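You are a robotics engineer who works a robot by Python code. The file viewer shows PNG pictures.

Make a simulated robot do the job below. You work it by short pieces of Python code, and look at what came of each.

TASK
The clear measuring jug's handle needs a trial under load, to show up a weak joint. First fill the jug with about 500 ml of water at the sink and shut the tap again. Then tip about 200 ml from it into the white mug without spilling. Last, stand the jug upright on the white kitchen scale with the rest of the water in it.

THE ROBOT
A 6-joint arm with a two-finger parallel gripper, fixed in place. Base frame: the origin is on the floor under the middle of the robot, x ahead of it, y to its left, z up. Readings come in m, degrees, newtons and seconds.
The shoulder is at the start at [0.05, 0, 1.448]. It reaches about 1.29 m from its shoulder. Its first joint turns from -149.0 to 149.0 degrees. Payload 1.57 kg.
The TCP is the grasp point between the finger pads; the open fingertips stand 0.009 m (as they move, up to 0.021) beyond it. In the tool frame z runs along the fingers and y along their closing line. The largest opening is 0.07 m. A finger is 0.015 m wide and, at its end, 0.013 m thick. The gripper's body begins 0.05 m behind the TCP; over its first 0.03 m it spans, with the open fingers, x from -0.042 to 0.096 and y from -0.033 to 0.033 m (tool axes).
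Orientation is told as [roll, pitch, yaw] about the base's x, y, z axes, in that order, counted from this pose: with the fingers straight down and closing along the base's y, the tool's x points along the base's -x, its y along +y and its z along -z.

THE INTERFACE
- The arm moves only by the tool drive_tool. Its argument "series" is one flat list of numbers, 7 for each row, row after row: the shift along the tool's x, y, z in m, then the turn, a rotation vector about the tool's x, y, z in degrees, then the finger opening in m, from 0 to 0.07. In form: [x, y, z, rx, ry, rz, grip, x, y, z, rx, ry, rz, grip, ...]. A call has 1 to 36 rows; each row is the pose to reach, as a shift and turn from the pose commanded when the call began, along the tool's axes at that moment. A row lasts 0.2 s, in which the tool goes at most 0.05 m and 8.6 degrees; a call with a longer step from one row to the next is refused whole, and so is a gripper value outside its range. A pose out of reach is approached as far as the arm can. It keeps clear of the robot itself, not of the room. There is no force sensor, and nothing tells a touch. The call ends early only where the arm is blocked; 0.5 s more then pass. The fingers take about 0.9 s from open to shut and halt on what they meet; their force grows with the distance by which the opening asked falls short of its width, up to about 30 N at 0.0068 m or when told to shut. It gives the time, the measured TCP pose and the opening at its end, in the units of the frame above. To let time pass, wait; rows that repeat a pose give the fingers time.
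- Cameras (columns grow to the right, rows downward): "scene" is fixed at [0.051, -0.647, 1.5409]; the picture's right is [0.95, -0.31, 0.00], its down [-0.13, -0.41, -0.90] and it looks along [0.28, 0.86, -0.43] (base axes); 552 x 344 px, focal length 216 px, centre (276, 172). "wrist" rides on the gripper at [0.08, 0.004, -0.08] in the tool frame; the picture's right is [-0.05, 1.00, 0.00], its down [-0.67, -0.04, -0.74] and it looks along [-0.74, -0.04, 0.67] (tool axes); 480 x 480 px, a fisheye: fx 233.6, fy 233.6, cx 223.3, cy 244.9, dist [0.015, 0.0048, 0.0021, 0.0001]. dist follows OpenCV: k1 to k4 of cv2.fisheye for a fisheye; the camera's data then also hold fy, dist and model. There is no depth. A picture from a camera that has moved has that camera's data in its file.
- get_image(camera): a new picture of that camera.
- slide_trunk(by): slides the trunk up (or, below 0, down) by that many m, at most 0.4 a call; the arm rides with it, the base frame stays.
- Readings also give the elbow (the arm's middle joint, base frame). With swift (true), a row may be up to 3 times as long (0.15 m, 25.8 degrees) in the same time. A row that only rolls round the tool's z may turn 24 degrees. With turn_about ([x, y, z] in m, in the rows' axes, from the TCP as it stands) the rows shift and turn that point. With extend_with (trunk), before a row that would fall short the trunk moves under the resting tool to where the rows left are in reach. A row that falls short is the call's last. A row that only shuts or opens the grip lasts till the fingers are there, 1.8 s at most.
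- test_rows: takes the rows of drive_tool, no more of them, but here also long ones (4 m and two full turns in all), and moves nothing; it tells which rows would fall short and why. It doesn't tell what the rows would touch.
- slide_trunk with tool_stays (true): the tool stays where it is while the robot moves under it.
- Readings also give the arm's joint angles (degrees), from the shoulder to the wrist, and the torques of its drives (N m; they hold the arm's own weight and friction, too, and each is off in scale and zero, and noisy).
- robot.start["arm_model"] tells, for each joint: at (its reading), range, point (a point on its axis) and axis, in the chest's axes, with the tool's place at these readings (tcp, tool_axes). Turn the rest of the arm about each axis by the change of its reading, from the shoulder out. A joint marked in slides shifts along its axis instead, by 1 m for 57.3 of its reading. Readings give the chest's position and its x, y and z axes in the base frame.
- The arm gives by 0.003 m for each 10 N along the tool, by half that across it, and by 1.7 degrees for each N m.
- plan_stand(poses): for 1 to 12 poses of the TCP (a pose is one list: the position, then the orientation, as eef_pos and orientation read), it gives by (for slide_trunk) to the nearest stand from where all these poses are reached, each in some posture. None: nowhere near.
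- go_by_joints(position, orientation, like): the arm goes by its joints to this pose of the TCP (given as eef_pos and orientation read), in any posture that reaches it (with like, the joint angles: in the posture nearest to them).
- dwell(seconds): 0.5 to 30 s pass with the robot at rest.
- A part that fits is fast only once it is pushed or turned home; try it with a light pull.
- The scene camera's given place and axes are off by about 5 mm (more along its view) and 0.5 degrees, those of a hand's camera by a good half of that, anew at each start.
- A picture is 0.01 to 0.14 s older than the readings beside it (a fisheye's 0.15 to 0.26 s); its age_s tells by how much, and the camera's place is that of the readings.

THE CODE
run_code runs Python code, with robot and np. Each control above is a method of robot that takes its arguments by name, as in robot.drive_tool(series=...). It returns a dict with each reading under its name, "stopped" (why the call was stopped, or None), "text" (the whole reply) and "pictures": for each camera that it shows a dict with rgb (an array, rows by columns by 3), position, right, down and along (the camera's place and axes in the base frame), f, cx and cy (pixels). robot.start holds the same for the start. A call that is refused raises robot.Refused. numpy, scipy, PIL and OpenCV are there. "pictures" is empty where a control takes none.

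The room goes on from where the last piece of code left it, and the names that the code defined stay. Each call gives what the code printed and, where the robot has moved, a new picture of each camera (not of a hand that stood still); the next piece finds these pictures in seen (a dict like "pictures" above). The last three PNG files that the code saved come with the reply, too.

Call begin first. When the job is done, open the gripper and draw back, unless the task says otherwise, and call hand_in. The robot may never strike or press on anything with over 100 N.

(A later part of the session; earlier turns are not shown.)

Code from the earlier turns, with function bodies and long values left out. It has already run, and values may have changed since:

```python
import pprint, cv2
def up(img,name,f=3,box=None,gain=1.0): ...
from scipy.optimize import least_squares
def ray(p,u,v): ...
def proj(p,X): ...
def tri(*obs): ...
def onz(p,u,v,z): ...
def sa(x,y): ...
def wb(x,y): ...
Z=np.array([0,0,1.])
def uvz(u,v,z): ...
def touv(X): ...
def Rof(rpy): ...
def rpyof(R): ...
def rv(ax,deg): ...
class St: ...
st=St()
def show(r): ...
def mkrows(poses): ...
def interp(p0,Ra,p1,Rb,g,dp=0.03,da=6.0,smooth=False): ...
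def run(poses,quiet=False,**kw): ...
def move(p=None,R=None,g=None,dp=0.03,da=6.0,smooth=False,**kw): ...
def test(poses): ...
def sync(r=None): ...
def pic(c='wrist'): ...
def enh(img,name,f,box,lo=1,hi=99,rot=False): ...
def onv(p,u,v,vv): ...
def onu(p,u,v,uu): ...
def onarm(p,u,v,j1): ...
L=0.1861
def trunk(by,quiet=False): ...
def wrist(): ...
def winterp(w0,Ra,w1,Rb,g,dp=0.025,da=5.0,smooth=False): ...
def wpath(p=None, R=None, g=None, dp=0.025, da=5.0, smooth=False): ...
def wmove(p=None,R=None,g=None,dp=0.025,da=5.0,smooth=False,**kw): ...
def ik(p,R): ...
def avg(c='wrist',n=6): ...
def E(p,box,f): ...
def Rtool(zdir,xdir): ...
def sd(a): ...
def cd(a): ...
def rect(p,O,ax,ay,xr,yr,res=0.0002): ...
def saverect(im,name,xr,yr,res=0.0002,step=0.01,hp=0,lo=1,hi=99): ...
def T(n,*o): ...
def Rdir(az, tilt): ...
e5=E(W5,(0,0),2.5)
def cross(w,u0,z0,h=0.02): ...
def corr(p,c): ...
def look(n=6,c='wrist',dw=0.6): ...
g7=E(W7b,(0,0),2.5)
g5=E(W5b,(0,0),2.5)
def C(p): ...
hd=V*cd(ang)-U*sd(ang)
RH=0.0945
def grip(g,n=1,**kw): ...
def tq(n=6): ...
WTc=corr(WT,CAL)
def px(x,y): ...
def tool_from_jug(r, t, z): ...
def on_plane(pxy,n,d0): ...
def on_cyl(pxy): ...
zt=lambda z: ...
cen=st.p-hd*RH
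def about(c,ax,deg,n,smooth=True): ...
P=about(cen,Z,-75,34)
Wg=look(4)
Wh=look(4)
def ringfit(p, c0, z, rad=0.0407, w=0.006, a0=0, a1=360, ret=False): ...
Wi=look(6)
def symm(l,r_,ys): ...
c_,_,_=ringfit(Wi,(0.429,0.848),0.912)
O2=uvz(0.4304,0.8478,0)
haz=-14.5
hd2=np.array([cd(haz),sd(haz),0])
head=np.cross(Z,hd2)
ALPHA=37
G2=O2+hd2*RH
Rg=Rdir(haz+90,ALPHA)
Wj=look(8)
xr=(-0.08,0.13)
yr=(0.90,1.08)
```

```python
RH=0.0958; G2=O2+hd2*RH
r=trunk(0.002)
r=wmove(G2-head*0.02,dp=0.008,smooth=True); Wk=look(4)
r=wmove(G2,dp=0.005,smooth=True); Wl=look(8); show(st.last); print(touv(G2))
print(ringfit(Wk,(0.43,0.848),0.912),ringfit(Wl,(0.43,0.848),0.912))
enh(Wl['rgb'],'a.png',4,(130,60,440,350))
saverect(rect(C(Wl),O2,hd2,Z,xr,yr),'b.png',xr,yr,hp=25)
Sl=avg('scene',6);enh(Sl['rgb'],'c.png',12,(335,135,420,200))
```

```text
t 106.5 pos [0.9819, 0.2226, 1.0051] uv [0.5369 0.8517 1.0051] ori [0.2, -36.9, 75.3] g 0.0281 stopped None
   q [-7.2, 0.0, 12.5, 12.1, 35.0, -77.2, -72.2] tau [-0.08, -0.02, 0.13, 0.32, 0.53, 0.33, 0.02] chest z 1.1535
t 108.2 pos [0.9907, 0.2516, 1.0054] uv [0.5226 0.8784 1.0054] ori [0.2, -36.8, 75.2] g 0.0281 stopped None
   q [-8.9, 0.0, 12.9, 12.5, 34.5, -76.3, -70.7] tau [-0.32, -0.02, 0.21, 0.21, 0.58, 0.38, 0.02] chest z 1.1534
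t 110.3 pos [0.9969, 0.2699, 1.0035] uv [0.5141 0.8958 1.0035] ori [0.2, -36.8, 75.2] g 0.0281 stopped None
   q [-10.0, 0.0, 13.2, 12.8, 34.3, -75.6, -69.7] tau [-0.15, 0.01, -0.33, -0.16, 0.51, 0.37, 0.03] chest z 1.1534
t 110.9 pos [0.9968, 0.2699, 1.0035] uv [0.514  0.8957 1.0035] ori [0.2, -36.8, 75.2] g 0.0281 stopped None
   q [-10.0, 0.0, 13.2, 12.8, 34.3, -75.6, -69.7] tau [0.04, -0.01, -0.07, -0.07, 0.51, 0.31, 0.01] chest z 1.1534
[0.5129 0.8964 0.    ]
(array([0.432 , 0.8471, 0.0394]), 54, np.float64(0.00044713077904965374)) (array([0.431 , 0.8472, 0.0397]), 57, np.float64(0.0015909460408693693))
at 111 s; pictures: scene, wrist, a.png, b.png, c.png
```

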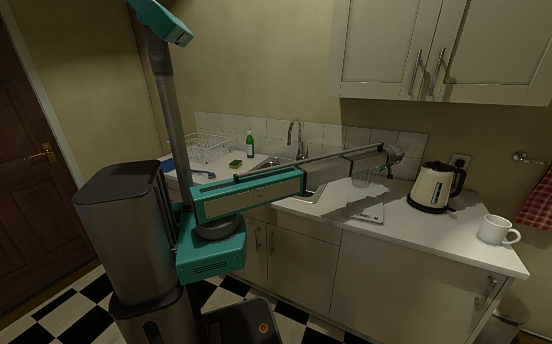

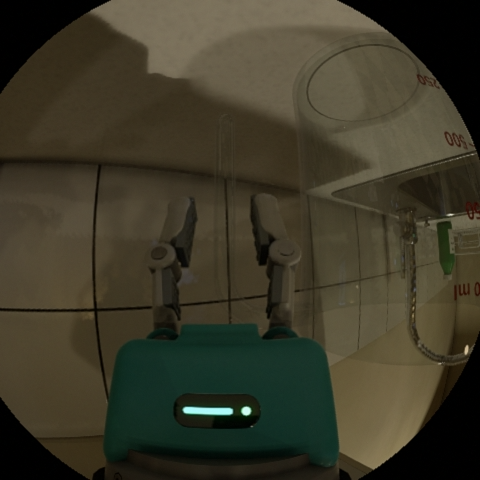

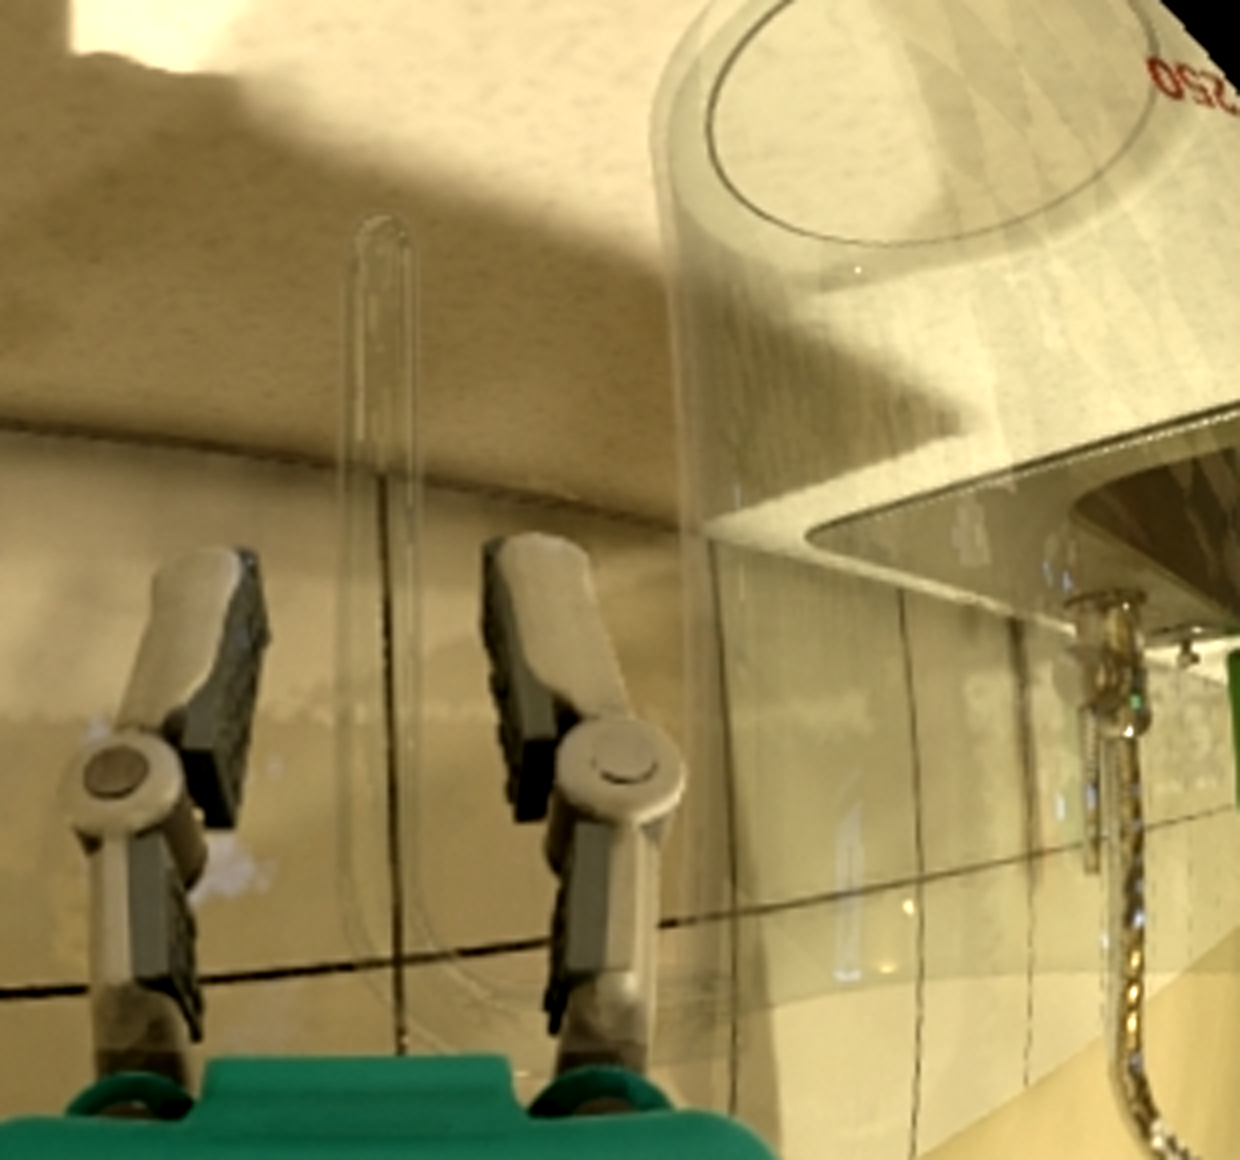

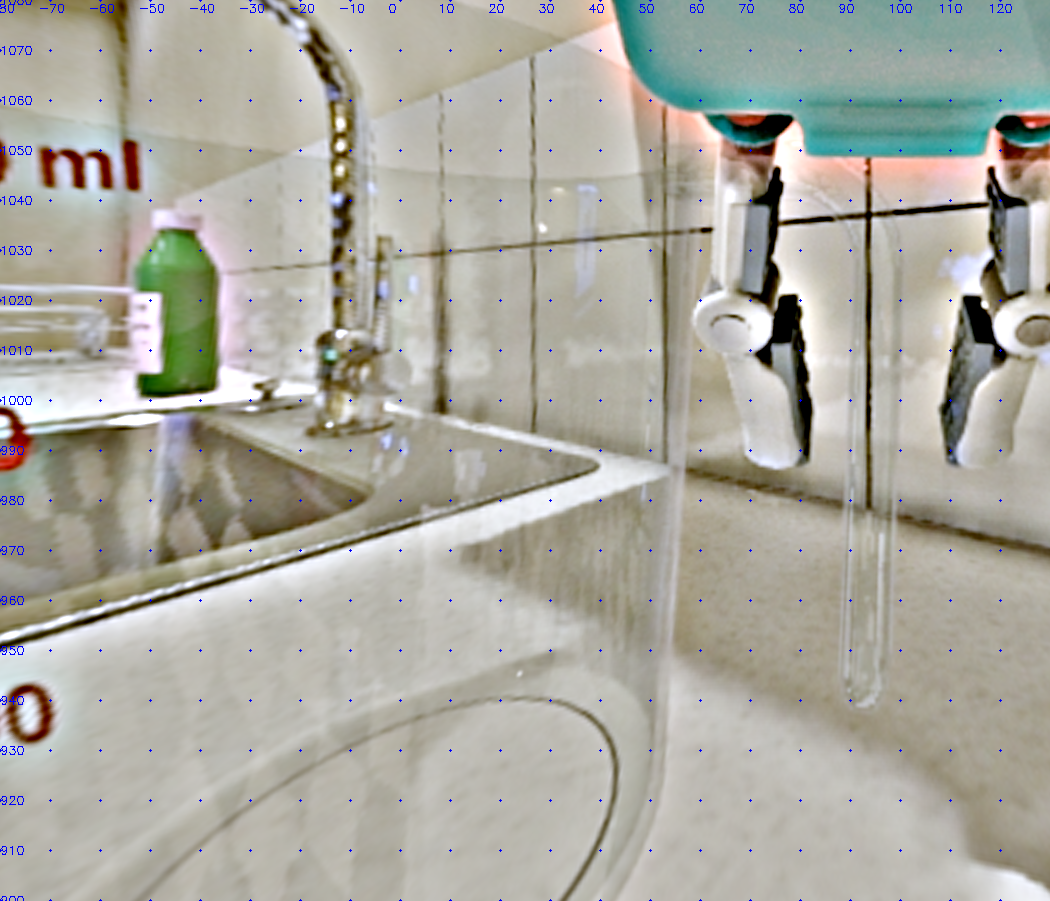

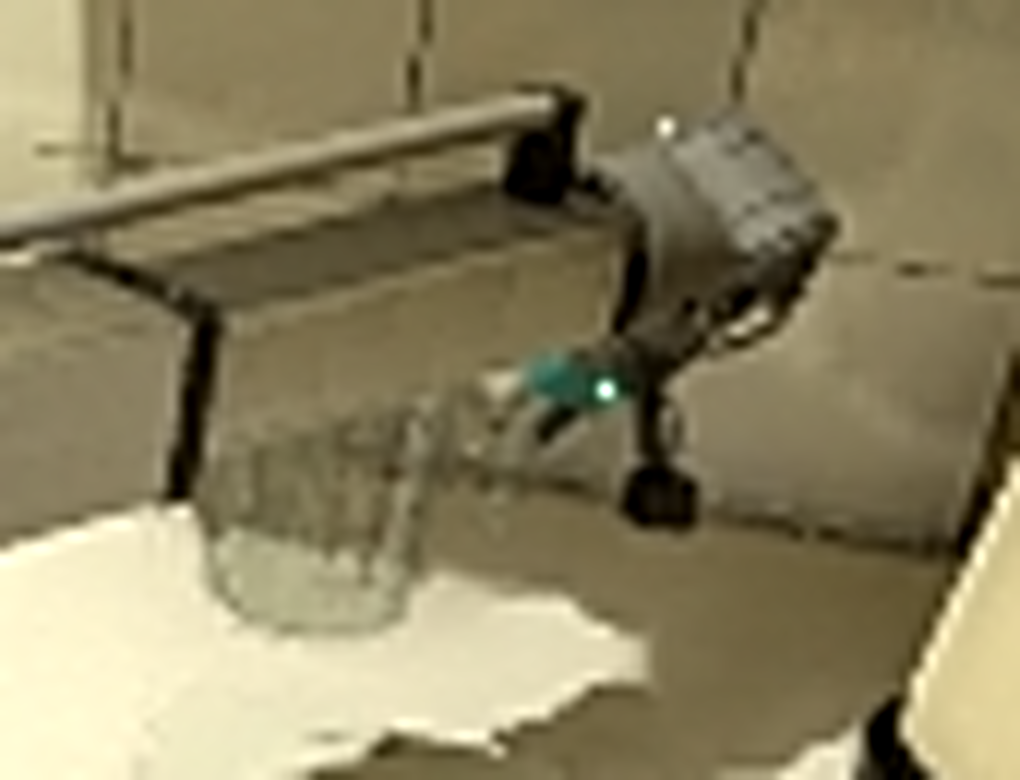

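```python
r=wmove(st.p-hd2*0.001,rv(head,1.6)@st.R,smooth=True)
r=run([(st.p,st.R,g) for g in (0.02,0.014,0.009,0.004,0.0,0.0)])
Wm=look(6); show(st.last)
r=trunk(0.02); Wn=look(6); show(st.last); print(tq(4))
enh(Wm['rgb'],'a.png',3,(130,0,480,400));enh(Wn['rgb'],'b.png',3,(130,0,480,400))
```

```text
t 111.5 pos [0.9953, 0.2708, 1.0043] uv [0.5123 0.8953 1.0043] ori [1.9, -36.9, 74.2] g 0.0281 stopped None
   q [-10.0, 0.0, 13.2, 12.8, 34.6, -76.6, -69.1] tau [0.2, 0.01, -0.22, -0.38, 0.56, 0.18, 0.05] chest z 1.1534
t 113.7 pos [0.9939, 0.2711, 1.0041] uv [0.5111 0.8945 1.0041] ori [2.0, -37.0, 74.1] g 0.0095 stopped None
   q [-9.9, 0.0, 13.2, 12.8, 35.0, -76.7, -69.1] tau [0.07, 0.0, 0.13, -0.08, 0.43, 0.37, -0.02] chest z 1.1534
t 114.3 pos [0.9939, 0.2711, 1.0041] uv [0.5111 0.8945 1.0041] ori [2.0, -37.0, 74.1] g 0.0095 stopped None
   q [-9.9, 0.0, 13.2, 12.8, 35.0, -76.7, -69.1] tau [0.16, 0.0, -0.1, -0.12, 0.43, 0.38, -0.02] chest z 1.1534
t 115.2 pos [0.9948, 0.2697, 1.0249] uv [0.5127 0.8941 1.0249] ori [1.9, -37.0, 74.4] g 0.0095 stopped None
   q [-9.9, 0.0, 13.2, 12.8, 34.8, -76.6, -69.2] tau [0.43, -0.03, -0.17, -0.01, 0.73, 0.16, 0.13] chest z 1.1728
t 115.8 pos [0.9948, 0.2695, 1.0249] uv [0.5129 0.894  1.0249] ori [2.0, -37.0, 74.3] g 0.0095 stopped None
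   q [-9.9, 0.0, 13.2, 12.8, 34.9, -76.6, -69.2] tau [0.03, -0.01, -0.06, -0.23, 0.68, 0.24, 0.1] chest z 1.1727
(array([ -0.0425,  -0.015 ,  -0.0425,   0.1025,   0.6925,   0.235 ,   0.0925,   2.    , -37.    ,  74.3   ]), array([0.0192, 0.0112, 0.1758, 0.2136, 0.0043, 0.0087, 0.0043, 0.    , 0.    , 0.    ]))
at 118 s; pictures: scene, wrist, a.png, b.png
```

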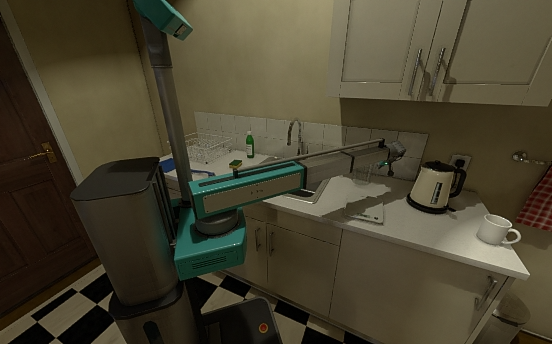

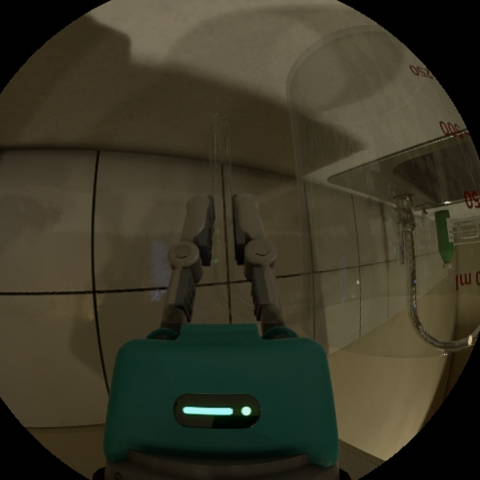

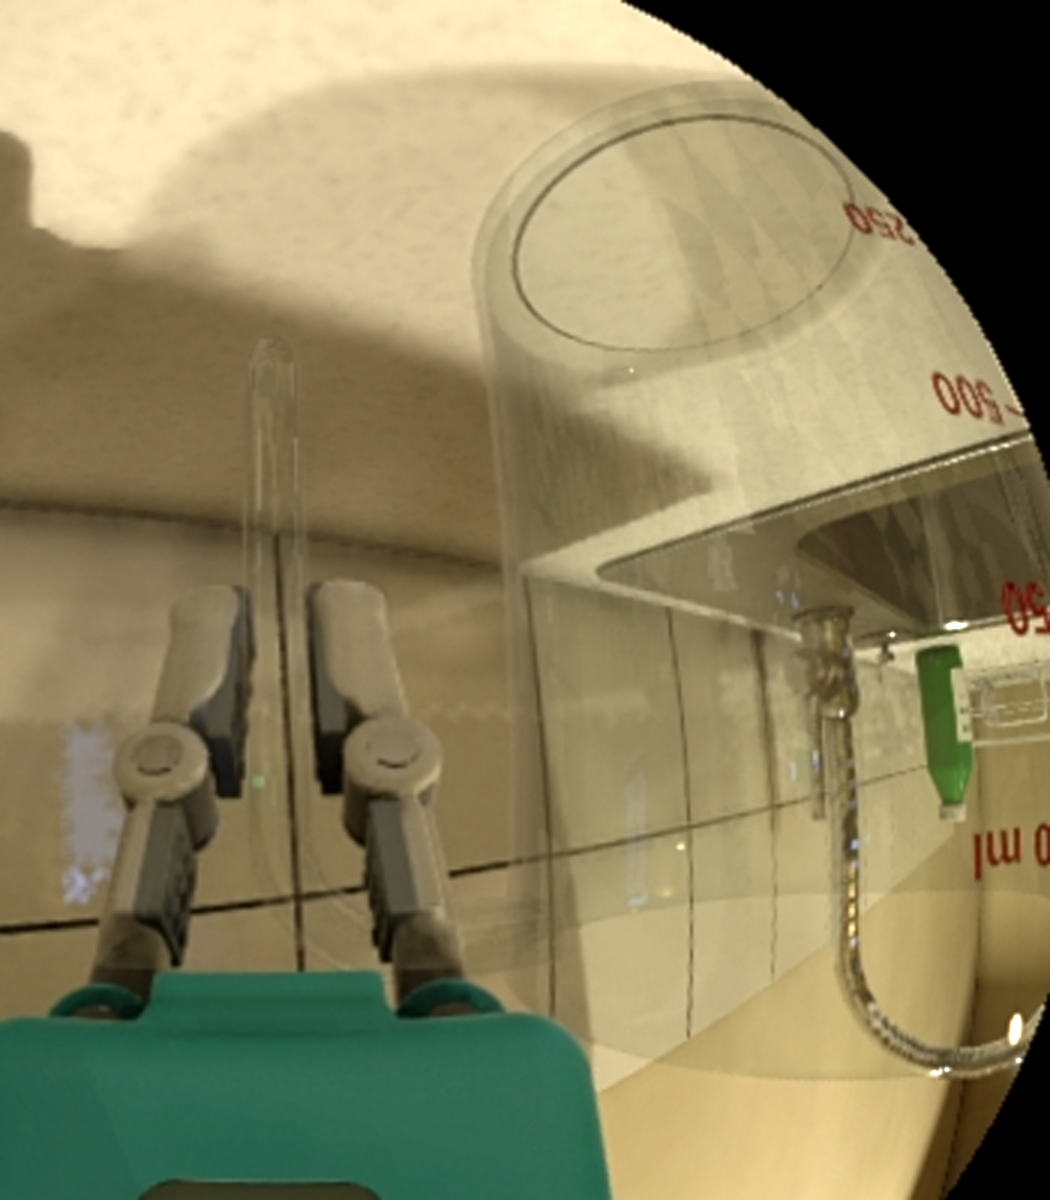

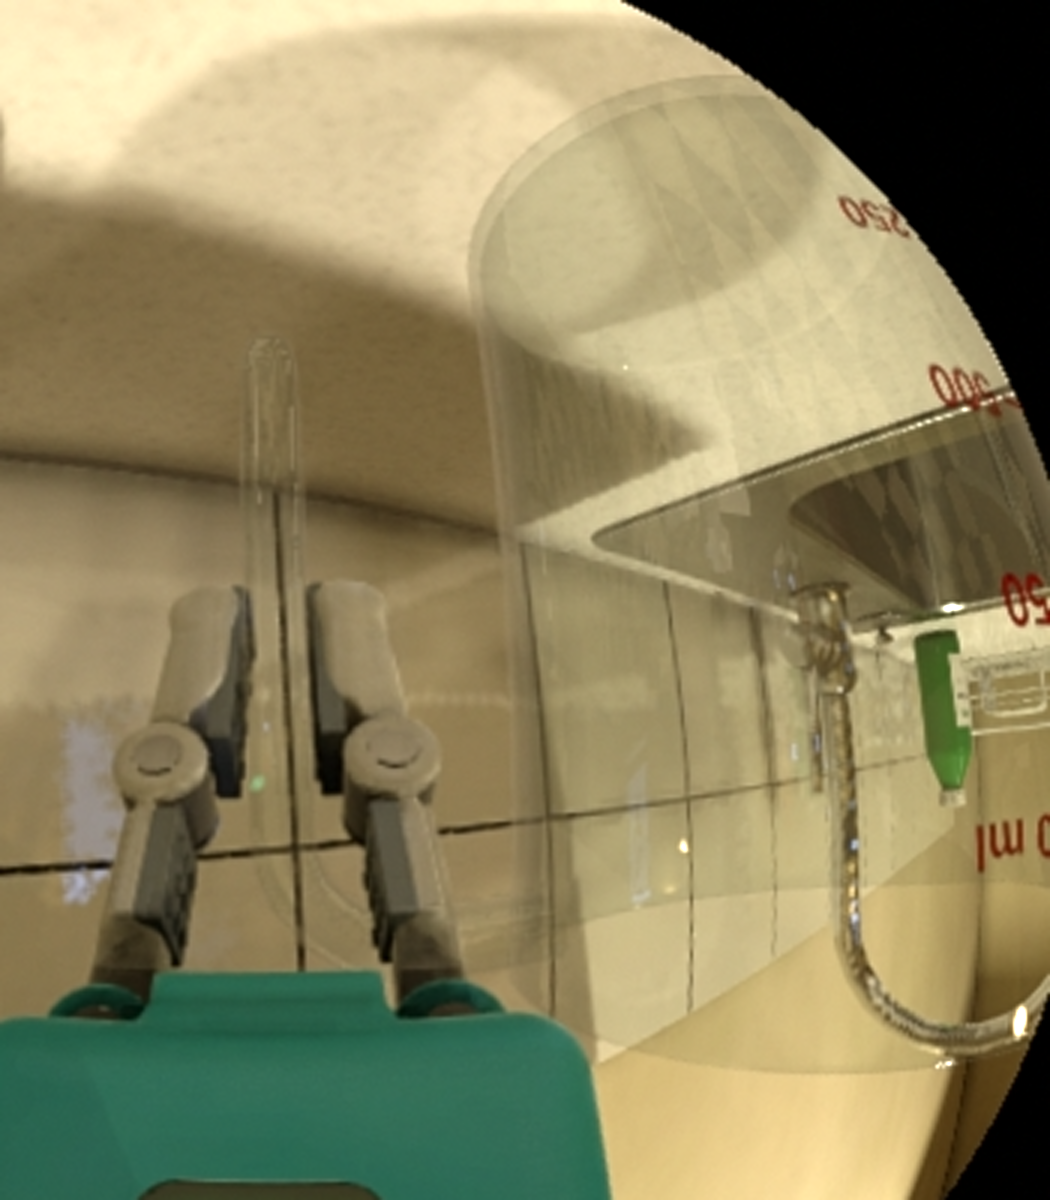

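```python
def cg(g):
    return lambda x,y:(C(g(x,y)[0]),)+g(x,y)[1:]
print('floor edges',[touv(onz(*cg(g5)(*a),0.737)) for a in [(415,300),(405,100),(650,390),(1000,305)]],[touv(onz(*cg(g7)(*a),0.737)) for a in [(630,170),(850,305),(1060,245)]])
print('top edges',[touv(onz(*cg(g5)(*a),0.912)) for a in [(250,290),(550,590)]],[touv(onz(*cg(g7)(*a),0.912)) for a in [(560,220),(900,492),(1170,428)]])
print('front (old view)',[touv(onz(*cg(e5)(*a),0.912)) for a in [(560,52),(800,112)]],[touv(onz(*cg(e5)(*a),0.737)) for a in [(560,100),(800,148)]])
def Rgrasp(haz):
    h=np.array([cd(haz+90),sd(haz+90),0]); return rv(h,1.6)@Rdir(haz+90,ALPHA)
def hvec(a): return np.array([cd(a),sd(a),0])
r=trunk(0.012)
SK=uvz(-0.020,0.782,0); haz=-30
r=wmove(SK+hvec(haz)*0.095,Rgrasp(haz),dp=0.025,smooth=True)
Wo=look(6); show(st.last)
So=avg('scene',4);enh(So['rgb'],'a.png',6,(180,100,360,260))
```

```text
floor edges [array([0.1935, 0.8378, 0.737 ]), array([0.1931, 0.6945, 0.737 ]), array([0.0131, 0.9131, 0.737 ]), array([-0.228,  0.748,  0.737])] [array([-0.0431,  0.9168,  0.737 ]), array([-0.2326,  0.7487,  0.737 ]), array([-0.1396,  0.5688,  0.737 ])]
top edges [array([0.2149, 0.6943, 0.912 ]), array([0.0938, 0.9218, 0.912 ])] [array([0.0902, 0.9272, 0.912 ]), array([-0.2587,  0.7316,  0.912 ]), array([-0.1162,  0.5447,  0.912 ])]
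front (old view) [array([0.1326, 0.5575, 0.912 ]), array([0.0383, 0.5611, 0.912 ])] [array([0.132 , 0.5728, 0.737 ]), array([-0.0302,  0.571 ,  0.737 ])]
t 118.7 pos [0.9957, 0.2698, 1.0367] uv [0.5133 0.8948 1.0367] ori [1.8, -37.1, 74.3] g 0.0095 stopped None
   q [-9.9, 0.0, 13.2, 12.8, 35.0, -76.6, -69.2] tau [0.35, -0.01, -0.01, 0.04, 0.76, 0.19, 0.04] chest z 1.1847
t 125.1 pos [0.6207, 0.5184, 1.036] uv [0.0723 0.8055 1.036 ] ori [2.0, -37.1, 59.1] g 0.0095 stopped None
   q [-39.0, 0.0, 5.5, 5.2, 16.6, -56.3, -25.8] tau [-0.48, -0.01, -0.29, -0.3, 0.42, 1.01, 0.12] chest z 1.1851
t 125.7 pos [0.6205, 0.5184, 1.0361] uv [0.0722 0.8053 1.0361] ori [2.0, -37.1, 59.1] g 0.0095 stopped None
   q [-39.0, 0.0, 5.5, 5.2, 16.6, -56.3, -25.8] tau [0.05, 0.0, -0.06, 0.03, 0.37, 0.97, 0.09] chest z 1.1851
at 126 s; pictures: scene, wrist, a.png
```

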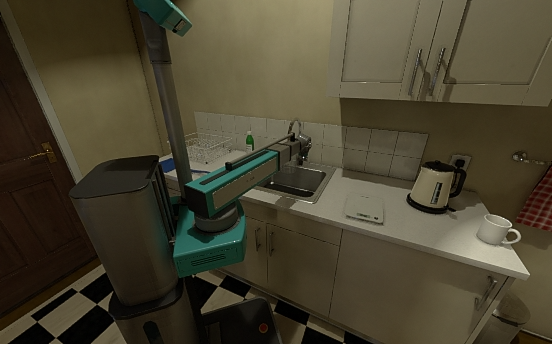

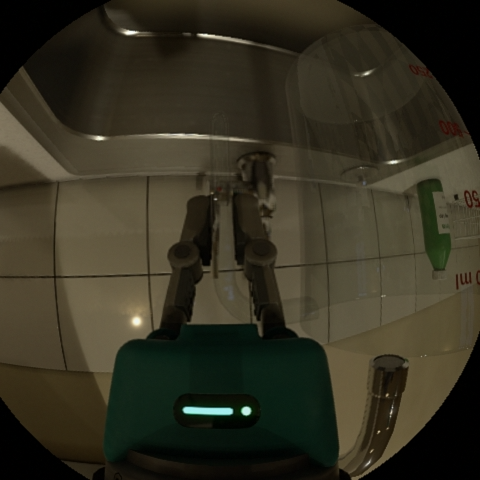

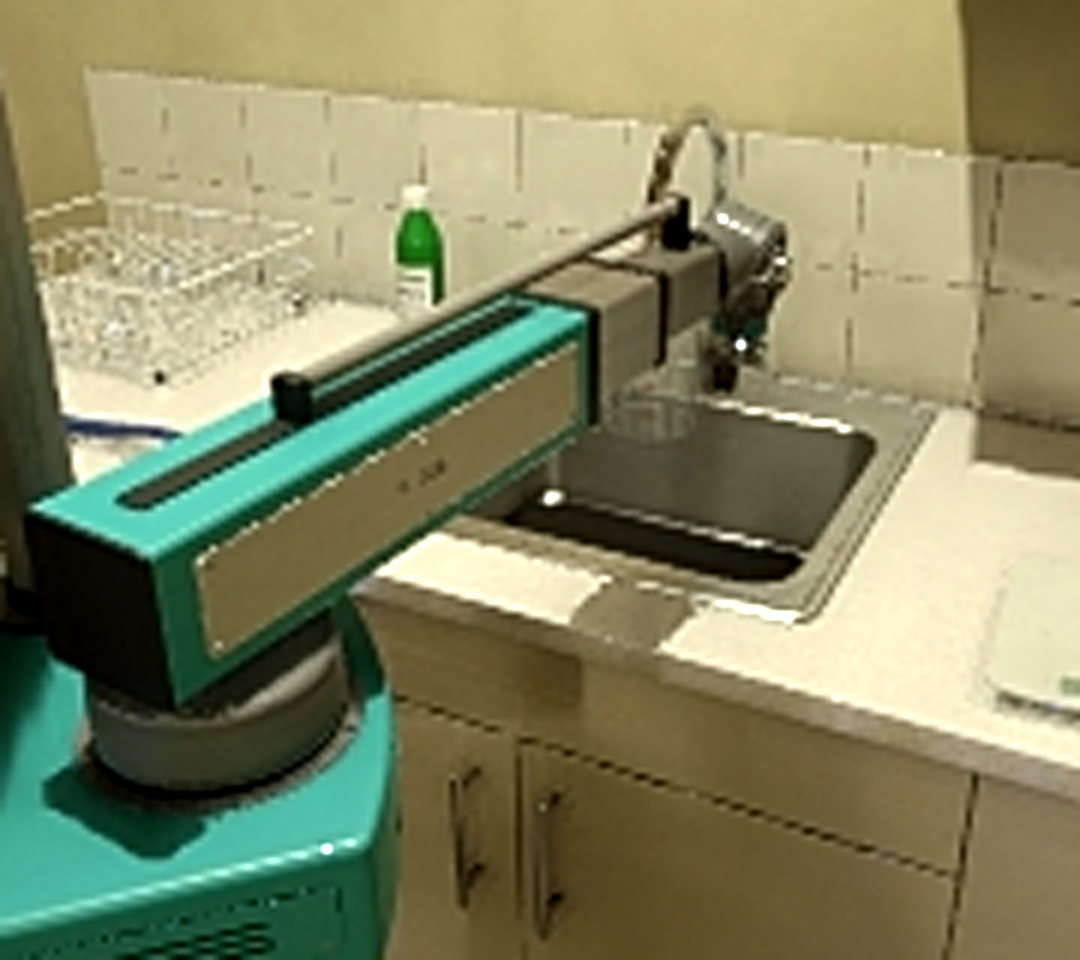

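```python
T('outlet',(C(Wo),391,362),cg(g5)(878,937),cg(g7)(961,797))
eo=E(So,(180,100),6)
def onside(p,u,v,j1,off):
    n=np.array([sd(j1),cd(j1),0]);o,d=ray(p,u,v)
    X=o+d*((np.array([0.05,0,0])-n*off-o)@n)/(d@n); return round(np.hypot(X[0]-.05,X[1]),3),round(X[2]-1.185,3)
for off in (0.04,0.05): print([onside(*eo(*a),-39,off) for a in [(592,315),(592,428),(155,560),(178,708)]])
print([onside(*eo(*a),-39,0.035) for a in [(663,275),(661,365),(722,255),(722,325)]])
r=trunk(-0.10); 
r=trunk(0.855-st.p[2]); Wp=look(4); show(st.last)
So=avg('scene',4);enh(So['rgb'],'a.png',6,(180,130,360,290))
```

```text
outlet [-0.0208  0.7862  1.118 ] [0.9865 0.9192 0.4082]
[(np.float64(0.332), np.float64(0.04)), (np.float64(0.333), np.float64(-0.049)), (np.float64(0.076), np.float64(0.035)), (np.float64(0.076), np.float64(-0.052))]
[(np.float64(0.318), np.float64(0.046)), (np.float64(0.319), np.float64(-0.041)), (np.float64(0.088), np.float64(0.042)), (np.float64(0.088), np.float64(-0.043))]
[(np.float64(0.443), np.float64(0.038)), (np.float64(0.444), np.float64(-0.038)), (np.float64(0.544), np.float64(0.027)), (np.float64(0.551), np.float64(-0.038))]
t 127.4 pos [0.6207, 0.5175, 0.9374] uv [0.073  0.8048 0.9374] ori [1.8, -37.0, 59.1] g 0.0095 stopped None
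   q [-39.0, 0.0, 5.5, 5.2, 16.5, -56.4, -25.8] tau [-0.21, -0.03, -0.09, -0.03, 0.31, 0.86, 0.13] chest z 1.085
t 128.9 pos [0.62, 0.5177, 0.8528] uv [0.0723 0.8045 0.8528] ori [1.9, -37.0, 59.1] g 0.0095 stopped None
   q [-39.0, 0.0, 5.5, 5.2, 16.6, -56.4, -25.8] tau [0.2, -0.03, 0.17, 0.41, 0.45, 0.89, 0.05] chest z 1.0024
t 129.5 pos [0.6201, 0.5178, 0.8529] uv [0.0723 0.8046 0.8529] ori [1.9, -37.0, 59.1] g 0.0095 stopped None
   q [-39.0, 0.0, 5.5, 5.2, 16.5, -56.4, -25.8] tau [-0.02, 0.0, -0.31, -0.24, 0.36, 0.98, 0.1] chest z 1.0026
at 129 s; pictures: scene, wrist, a.png
```

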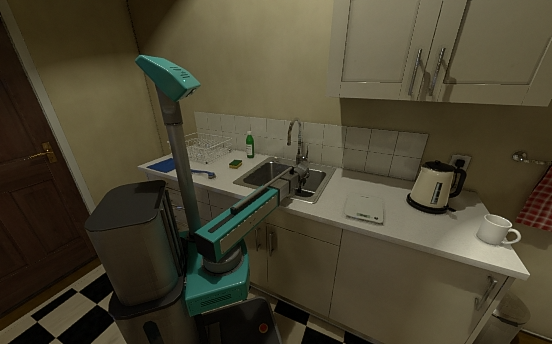

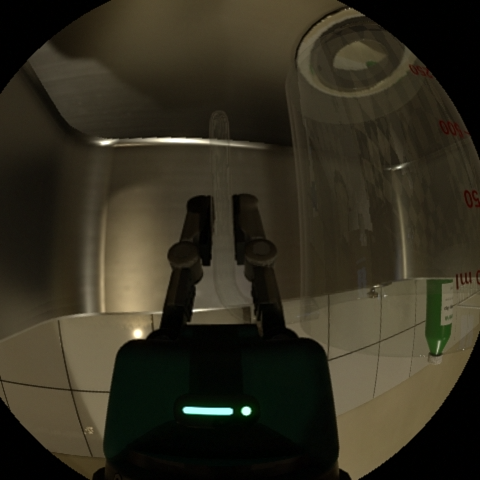

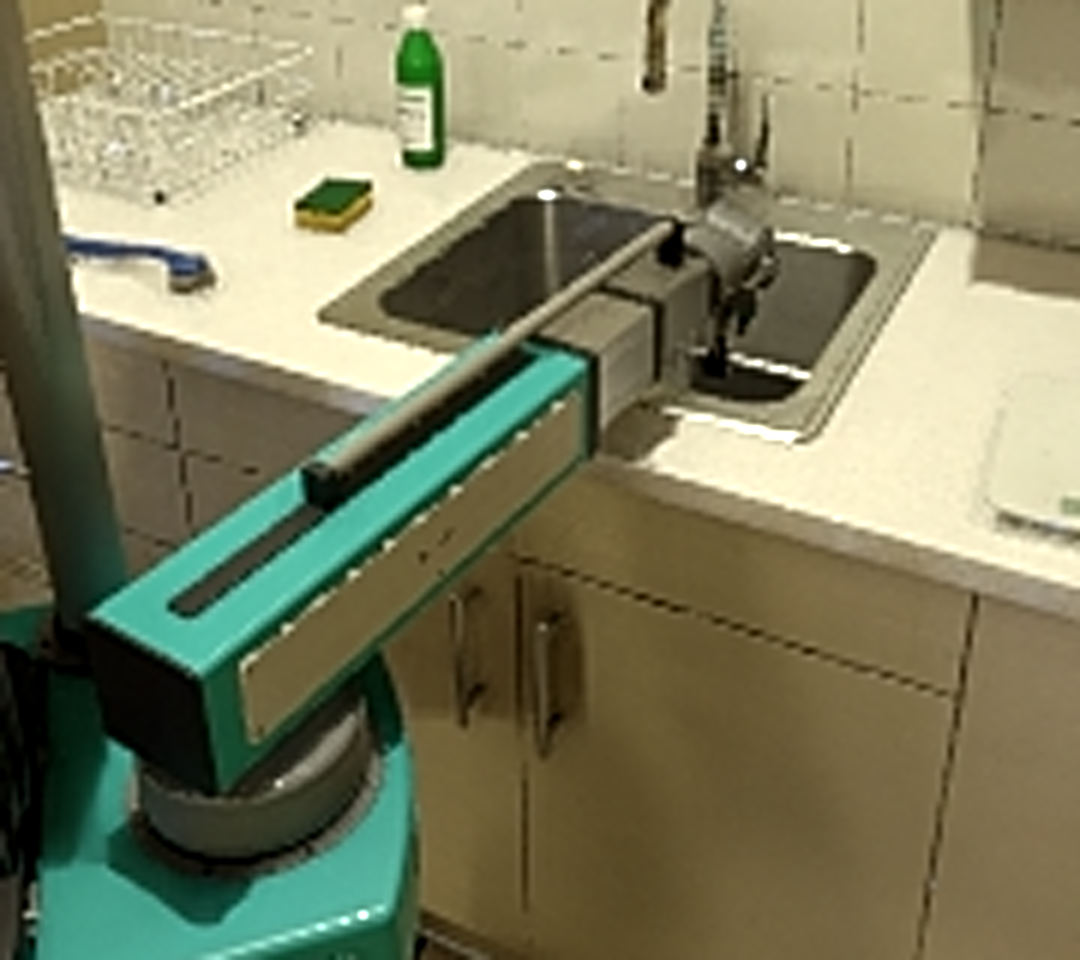

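```python
def settle_down(zmin,step=0.003,thr=0.035):
    while st.p[2]-step>zmin-1e-4:
        trunk(-step,quiet=True); m,sdv=tq(2)
        print(round(st.last['eef_pos'][2],4),round(st.last['chest position'][2],4),np.round(m[4:],3))
        if m[6]<thr: return True
    return False
r=trunk(-0.010)
print(settle_down(0.826))
Wq=look(6)
enh(Wq['rgb'],'a.png',3,(130,0,480,400))
```

```text
t 130.1 pos [0.6198, 0.5201, 0.8425] uv [0.0705 0.806  0.8425] ori [1.8, -37.0, 59.1] g 0.0095 stopped None
   q [-39.0, 0.0, 5.5, 5.2, 16.5, -56.4, -25.7] tau [-0.22, -0.01, -0.32, -0.3, 0.43, 1.11, 0.07] chest z 0.9914
0.84 0.9891 [  0.37    0.965   0.095   1.9   -37.     59.1  ]
0.8387 0.9868 [  0.365   0.965   0.095   1.85  -37.     59.1  ]
0.8352 0.9825 [  0.13    0.625  -0.04    2.4   -37.1    58.9  ]
True
at 135 s; pictures: scene, wrist, a.png
```

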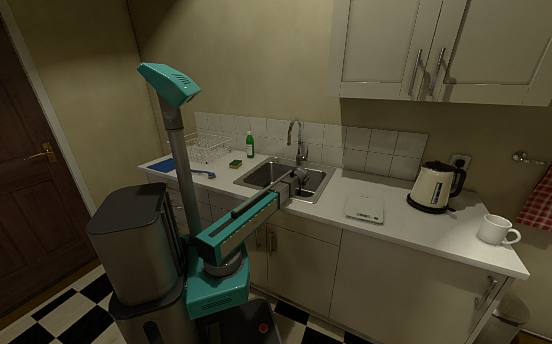

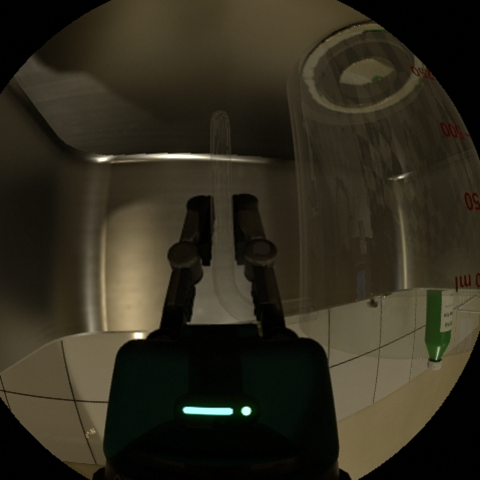

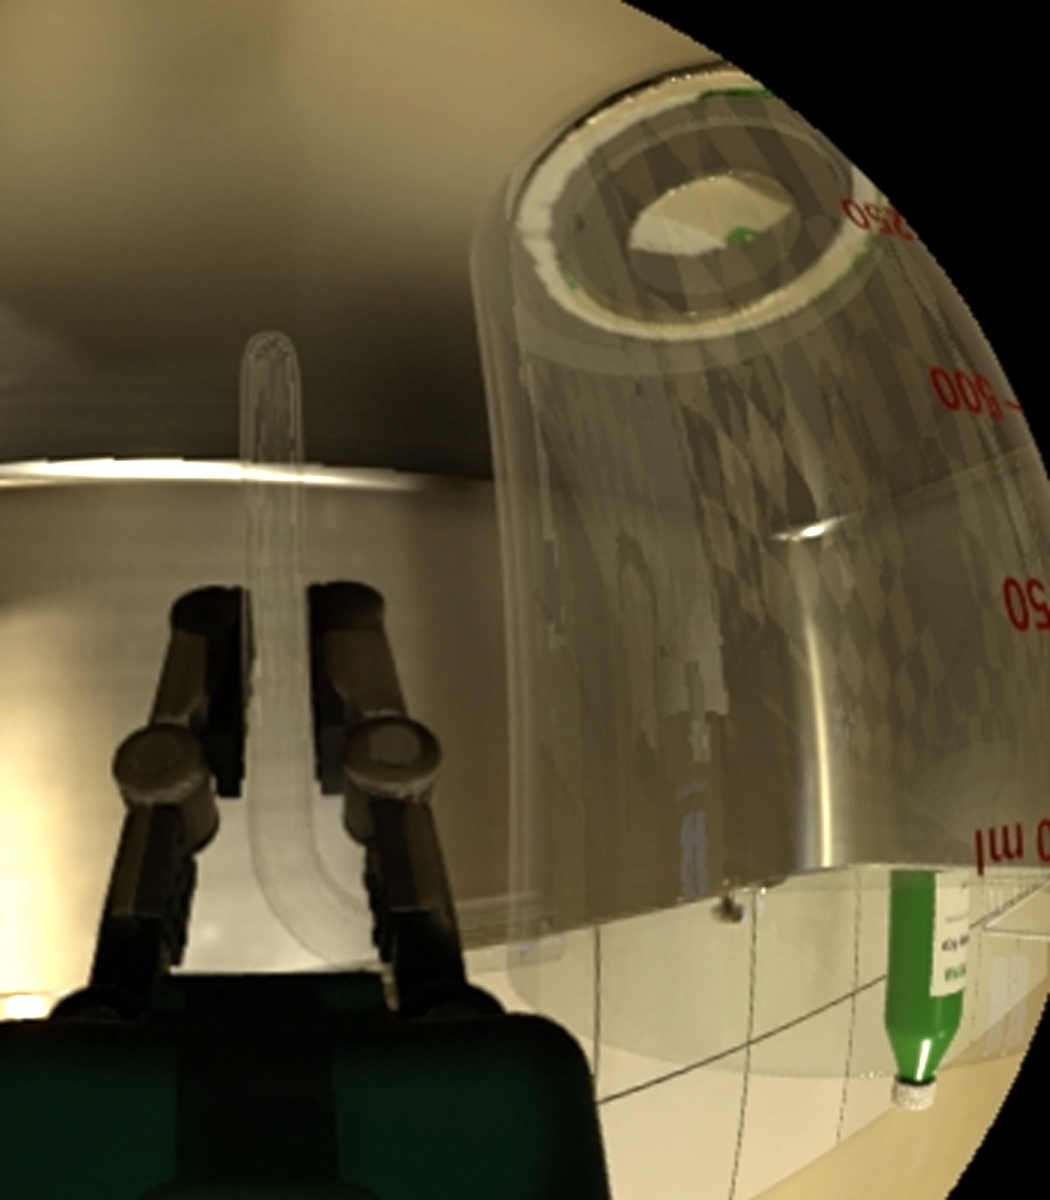

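```python
print(touv(st.p))
r=run([(st.p,st.R,g) for g in (0.006,0.010,0.014,0.018,0.023,0.028)])
Wr=look(6,dw=1.0); show(st.last)
enh(Wr['rgb'],'a.png',3,(130,0,480,400))
```

```text
[0.0718 0.8066 0.8357]
t 137.2 pos [0.6203, 0.5196, 0.8345] uv [0.0712 0.806  0.8345] ori [1.9, -36.8, 58.8] g 0.0282 stopped None
   q [-39.1, 0.0, 5.5, 5.2, 16.4, -56.5, -25.4] tau [0.07, -0.01, -0.3, -0.19, 0.25, 0.89, -0.02] chest z 0.9822
t 138.2 pos [0.6204, 0.5196, 0.8345] uv [0.0713 0.8061 0.8345] ori [2.0, -36.9, 58.8] g 0.0282 stopped None
   q [-39.0, 0.0, 5.5, 5.2, 16.4, -56.5, -25.4] tau [0.09, -0.03, -0.29, 0.14, 0.22, 0.83, 0.0] chest z 0.9822
at 138 s; pictures: scene, wrist, a.png
```

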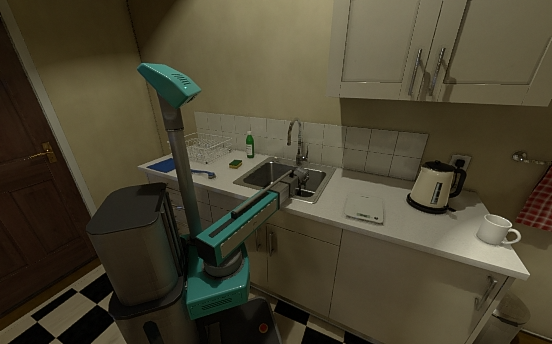

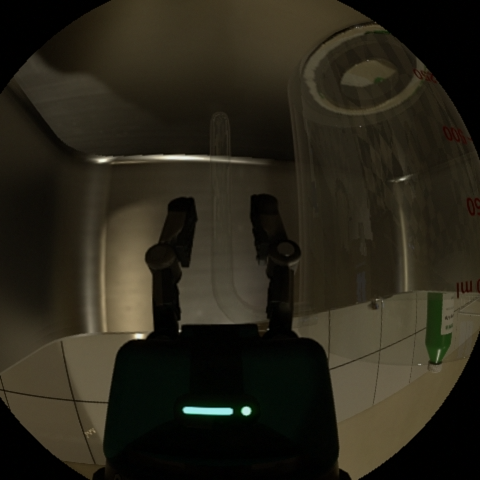

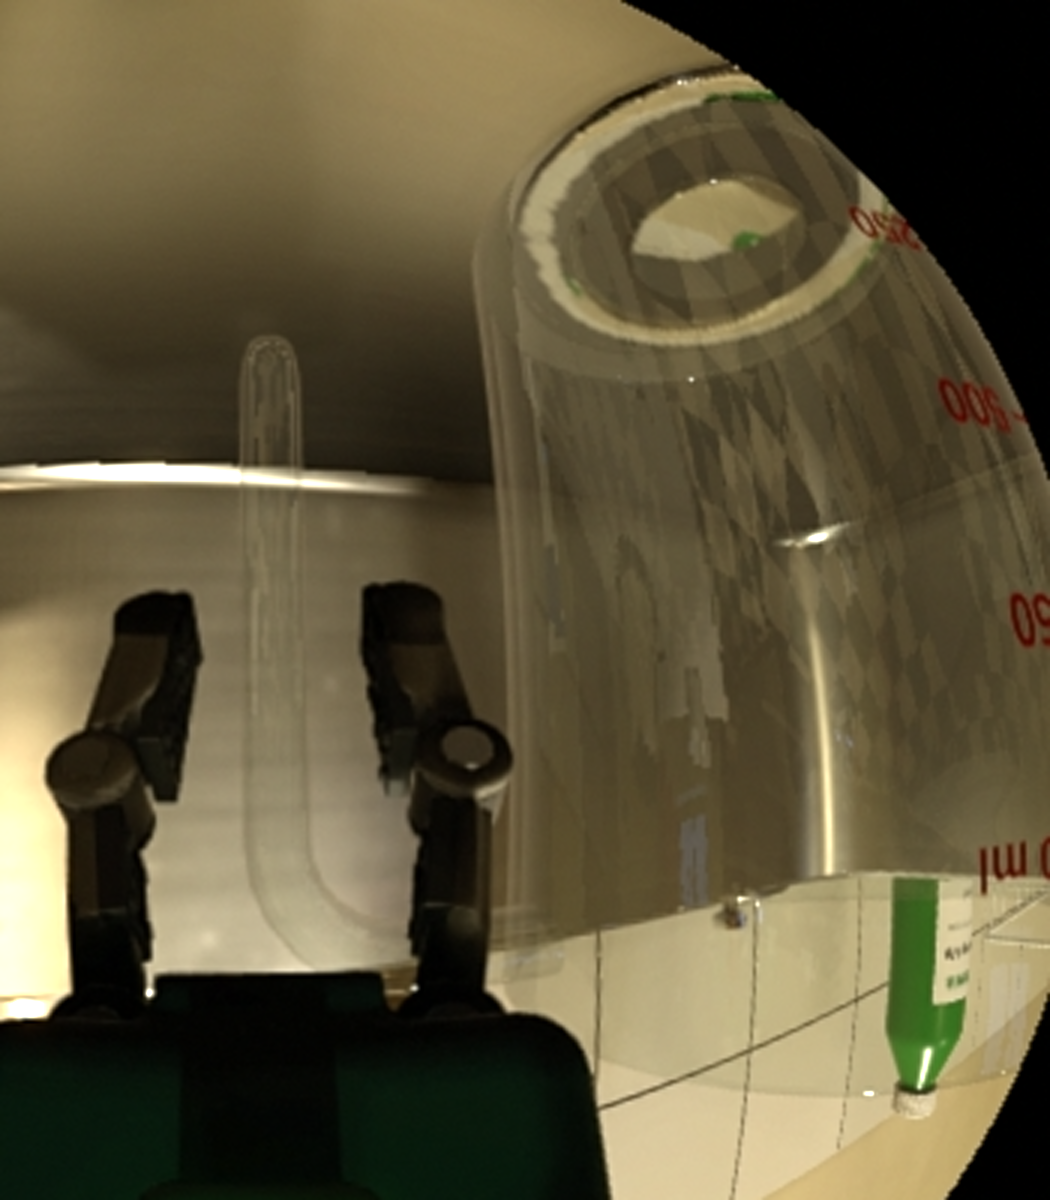

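```python
GS=(st.p.copy(),st.R.copy()); headS=hvec(60)
r=wmove(st.p-headS*0.06,dp=0.012,smooth=True)
Wempty=look(8); PRE=(st.p.copy(),st.R.copy())
enh(Wempty['rgb'],'a.png',4,(200,60,480,360))
Rl=Rdir(118,30); LG=uvz(0.0458,0.9762,1.052); hl=hvec(118)
r=trunk((LG-L*Rl[:,2])[2]-wrist()[2])
r=wmove(uvz(0.13,0.86,0),Rdir(100,30),smooth=True); Wtop0=look(6)
r=wmove(LG-hl*0.05,Rl,0.035,smooth=True)
Ws1=look(6); show(st.last)
enh(Ws1['rgb'],'b.png',2.5,(0,0,480,480))
print(proj(C(Ws1),[uvz(0.0468,0.9764,1.069),uvz(0.041,0.975,0.978)])*2.5)
```

```text
t 140.1 pos [0.5908, 0.4661, 0.834] uv [0.0882 0.7473 0.834 ] ori [1.9, -36.8, 58.8] g 0.0282 stopped None
   q [-37.0, 0.0, 3.9, 3.6, 17.6, -57.1, -27.7] tau [-0.08, -0.03, 0.52, 0.44, 0.2, 0.79, 0.05] chest z 0.9822
t 143.8 pos [0.5907, 0.4678, 1.0626] uv [0.0869 0.7485 1.0626] ori [1.9, -36.7, 58.7] g 0.0282 stopped None
   q [-37.0, 0.0, 4.0, 3.6, 17.6, -57.1, -27.7] tau [0.1, 0.0, 0.12, -0.34, 0.27, 0.88, -0.01] chest z 1.2113
t 146.7 pos [0.6994, 0.5156, 1.0492] uv [0.13   0.8591 1.0492] ori [0.0, -30.2, 99.7] g 0.0282 stopped None
   q [-32.5, 0.0, 9.0, 8.7, 28.2, -78.9, -70.0] tau [-0.37, 0.01, -0.23, -0.26, 0.42, 0.33, 0.04] chest z 1.2108
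t 149.7 pos [0.7451, 0.6143, 1.0512] uv [0.0925 0.9612 1.0512] ori [-0.1, -30.0, 118.1] g 0.035 stopped None
   q [-35.7, 0.0, 12.5, 12.1, 29.8, -86.1, -83.4] tau [-0.26, -0.01, -0.07, -0.12, 0.45, 0.18, 0.04] chest z 1.2115
t 150.3 pos [0.7452, 0.6143, 1.0511] uv [0.0926 0.9613 1.0511] ori [-0.1, -30.0, 118.1] g 0.035 stopped None
   q [-35.7, 0.0, 12.5, 12.1, 29.8, -86.1, -83.4] tau [0.05, 0.01, -0.04, 0.19, 0.46, 0.1, 0.01] chest z 1.2115
[[564.5394 697.691 ]
 [568.4028 404.8982]]
at 150 s; pictures: scene, wrist, a.png, b.png
```

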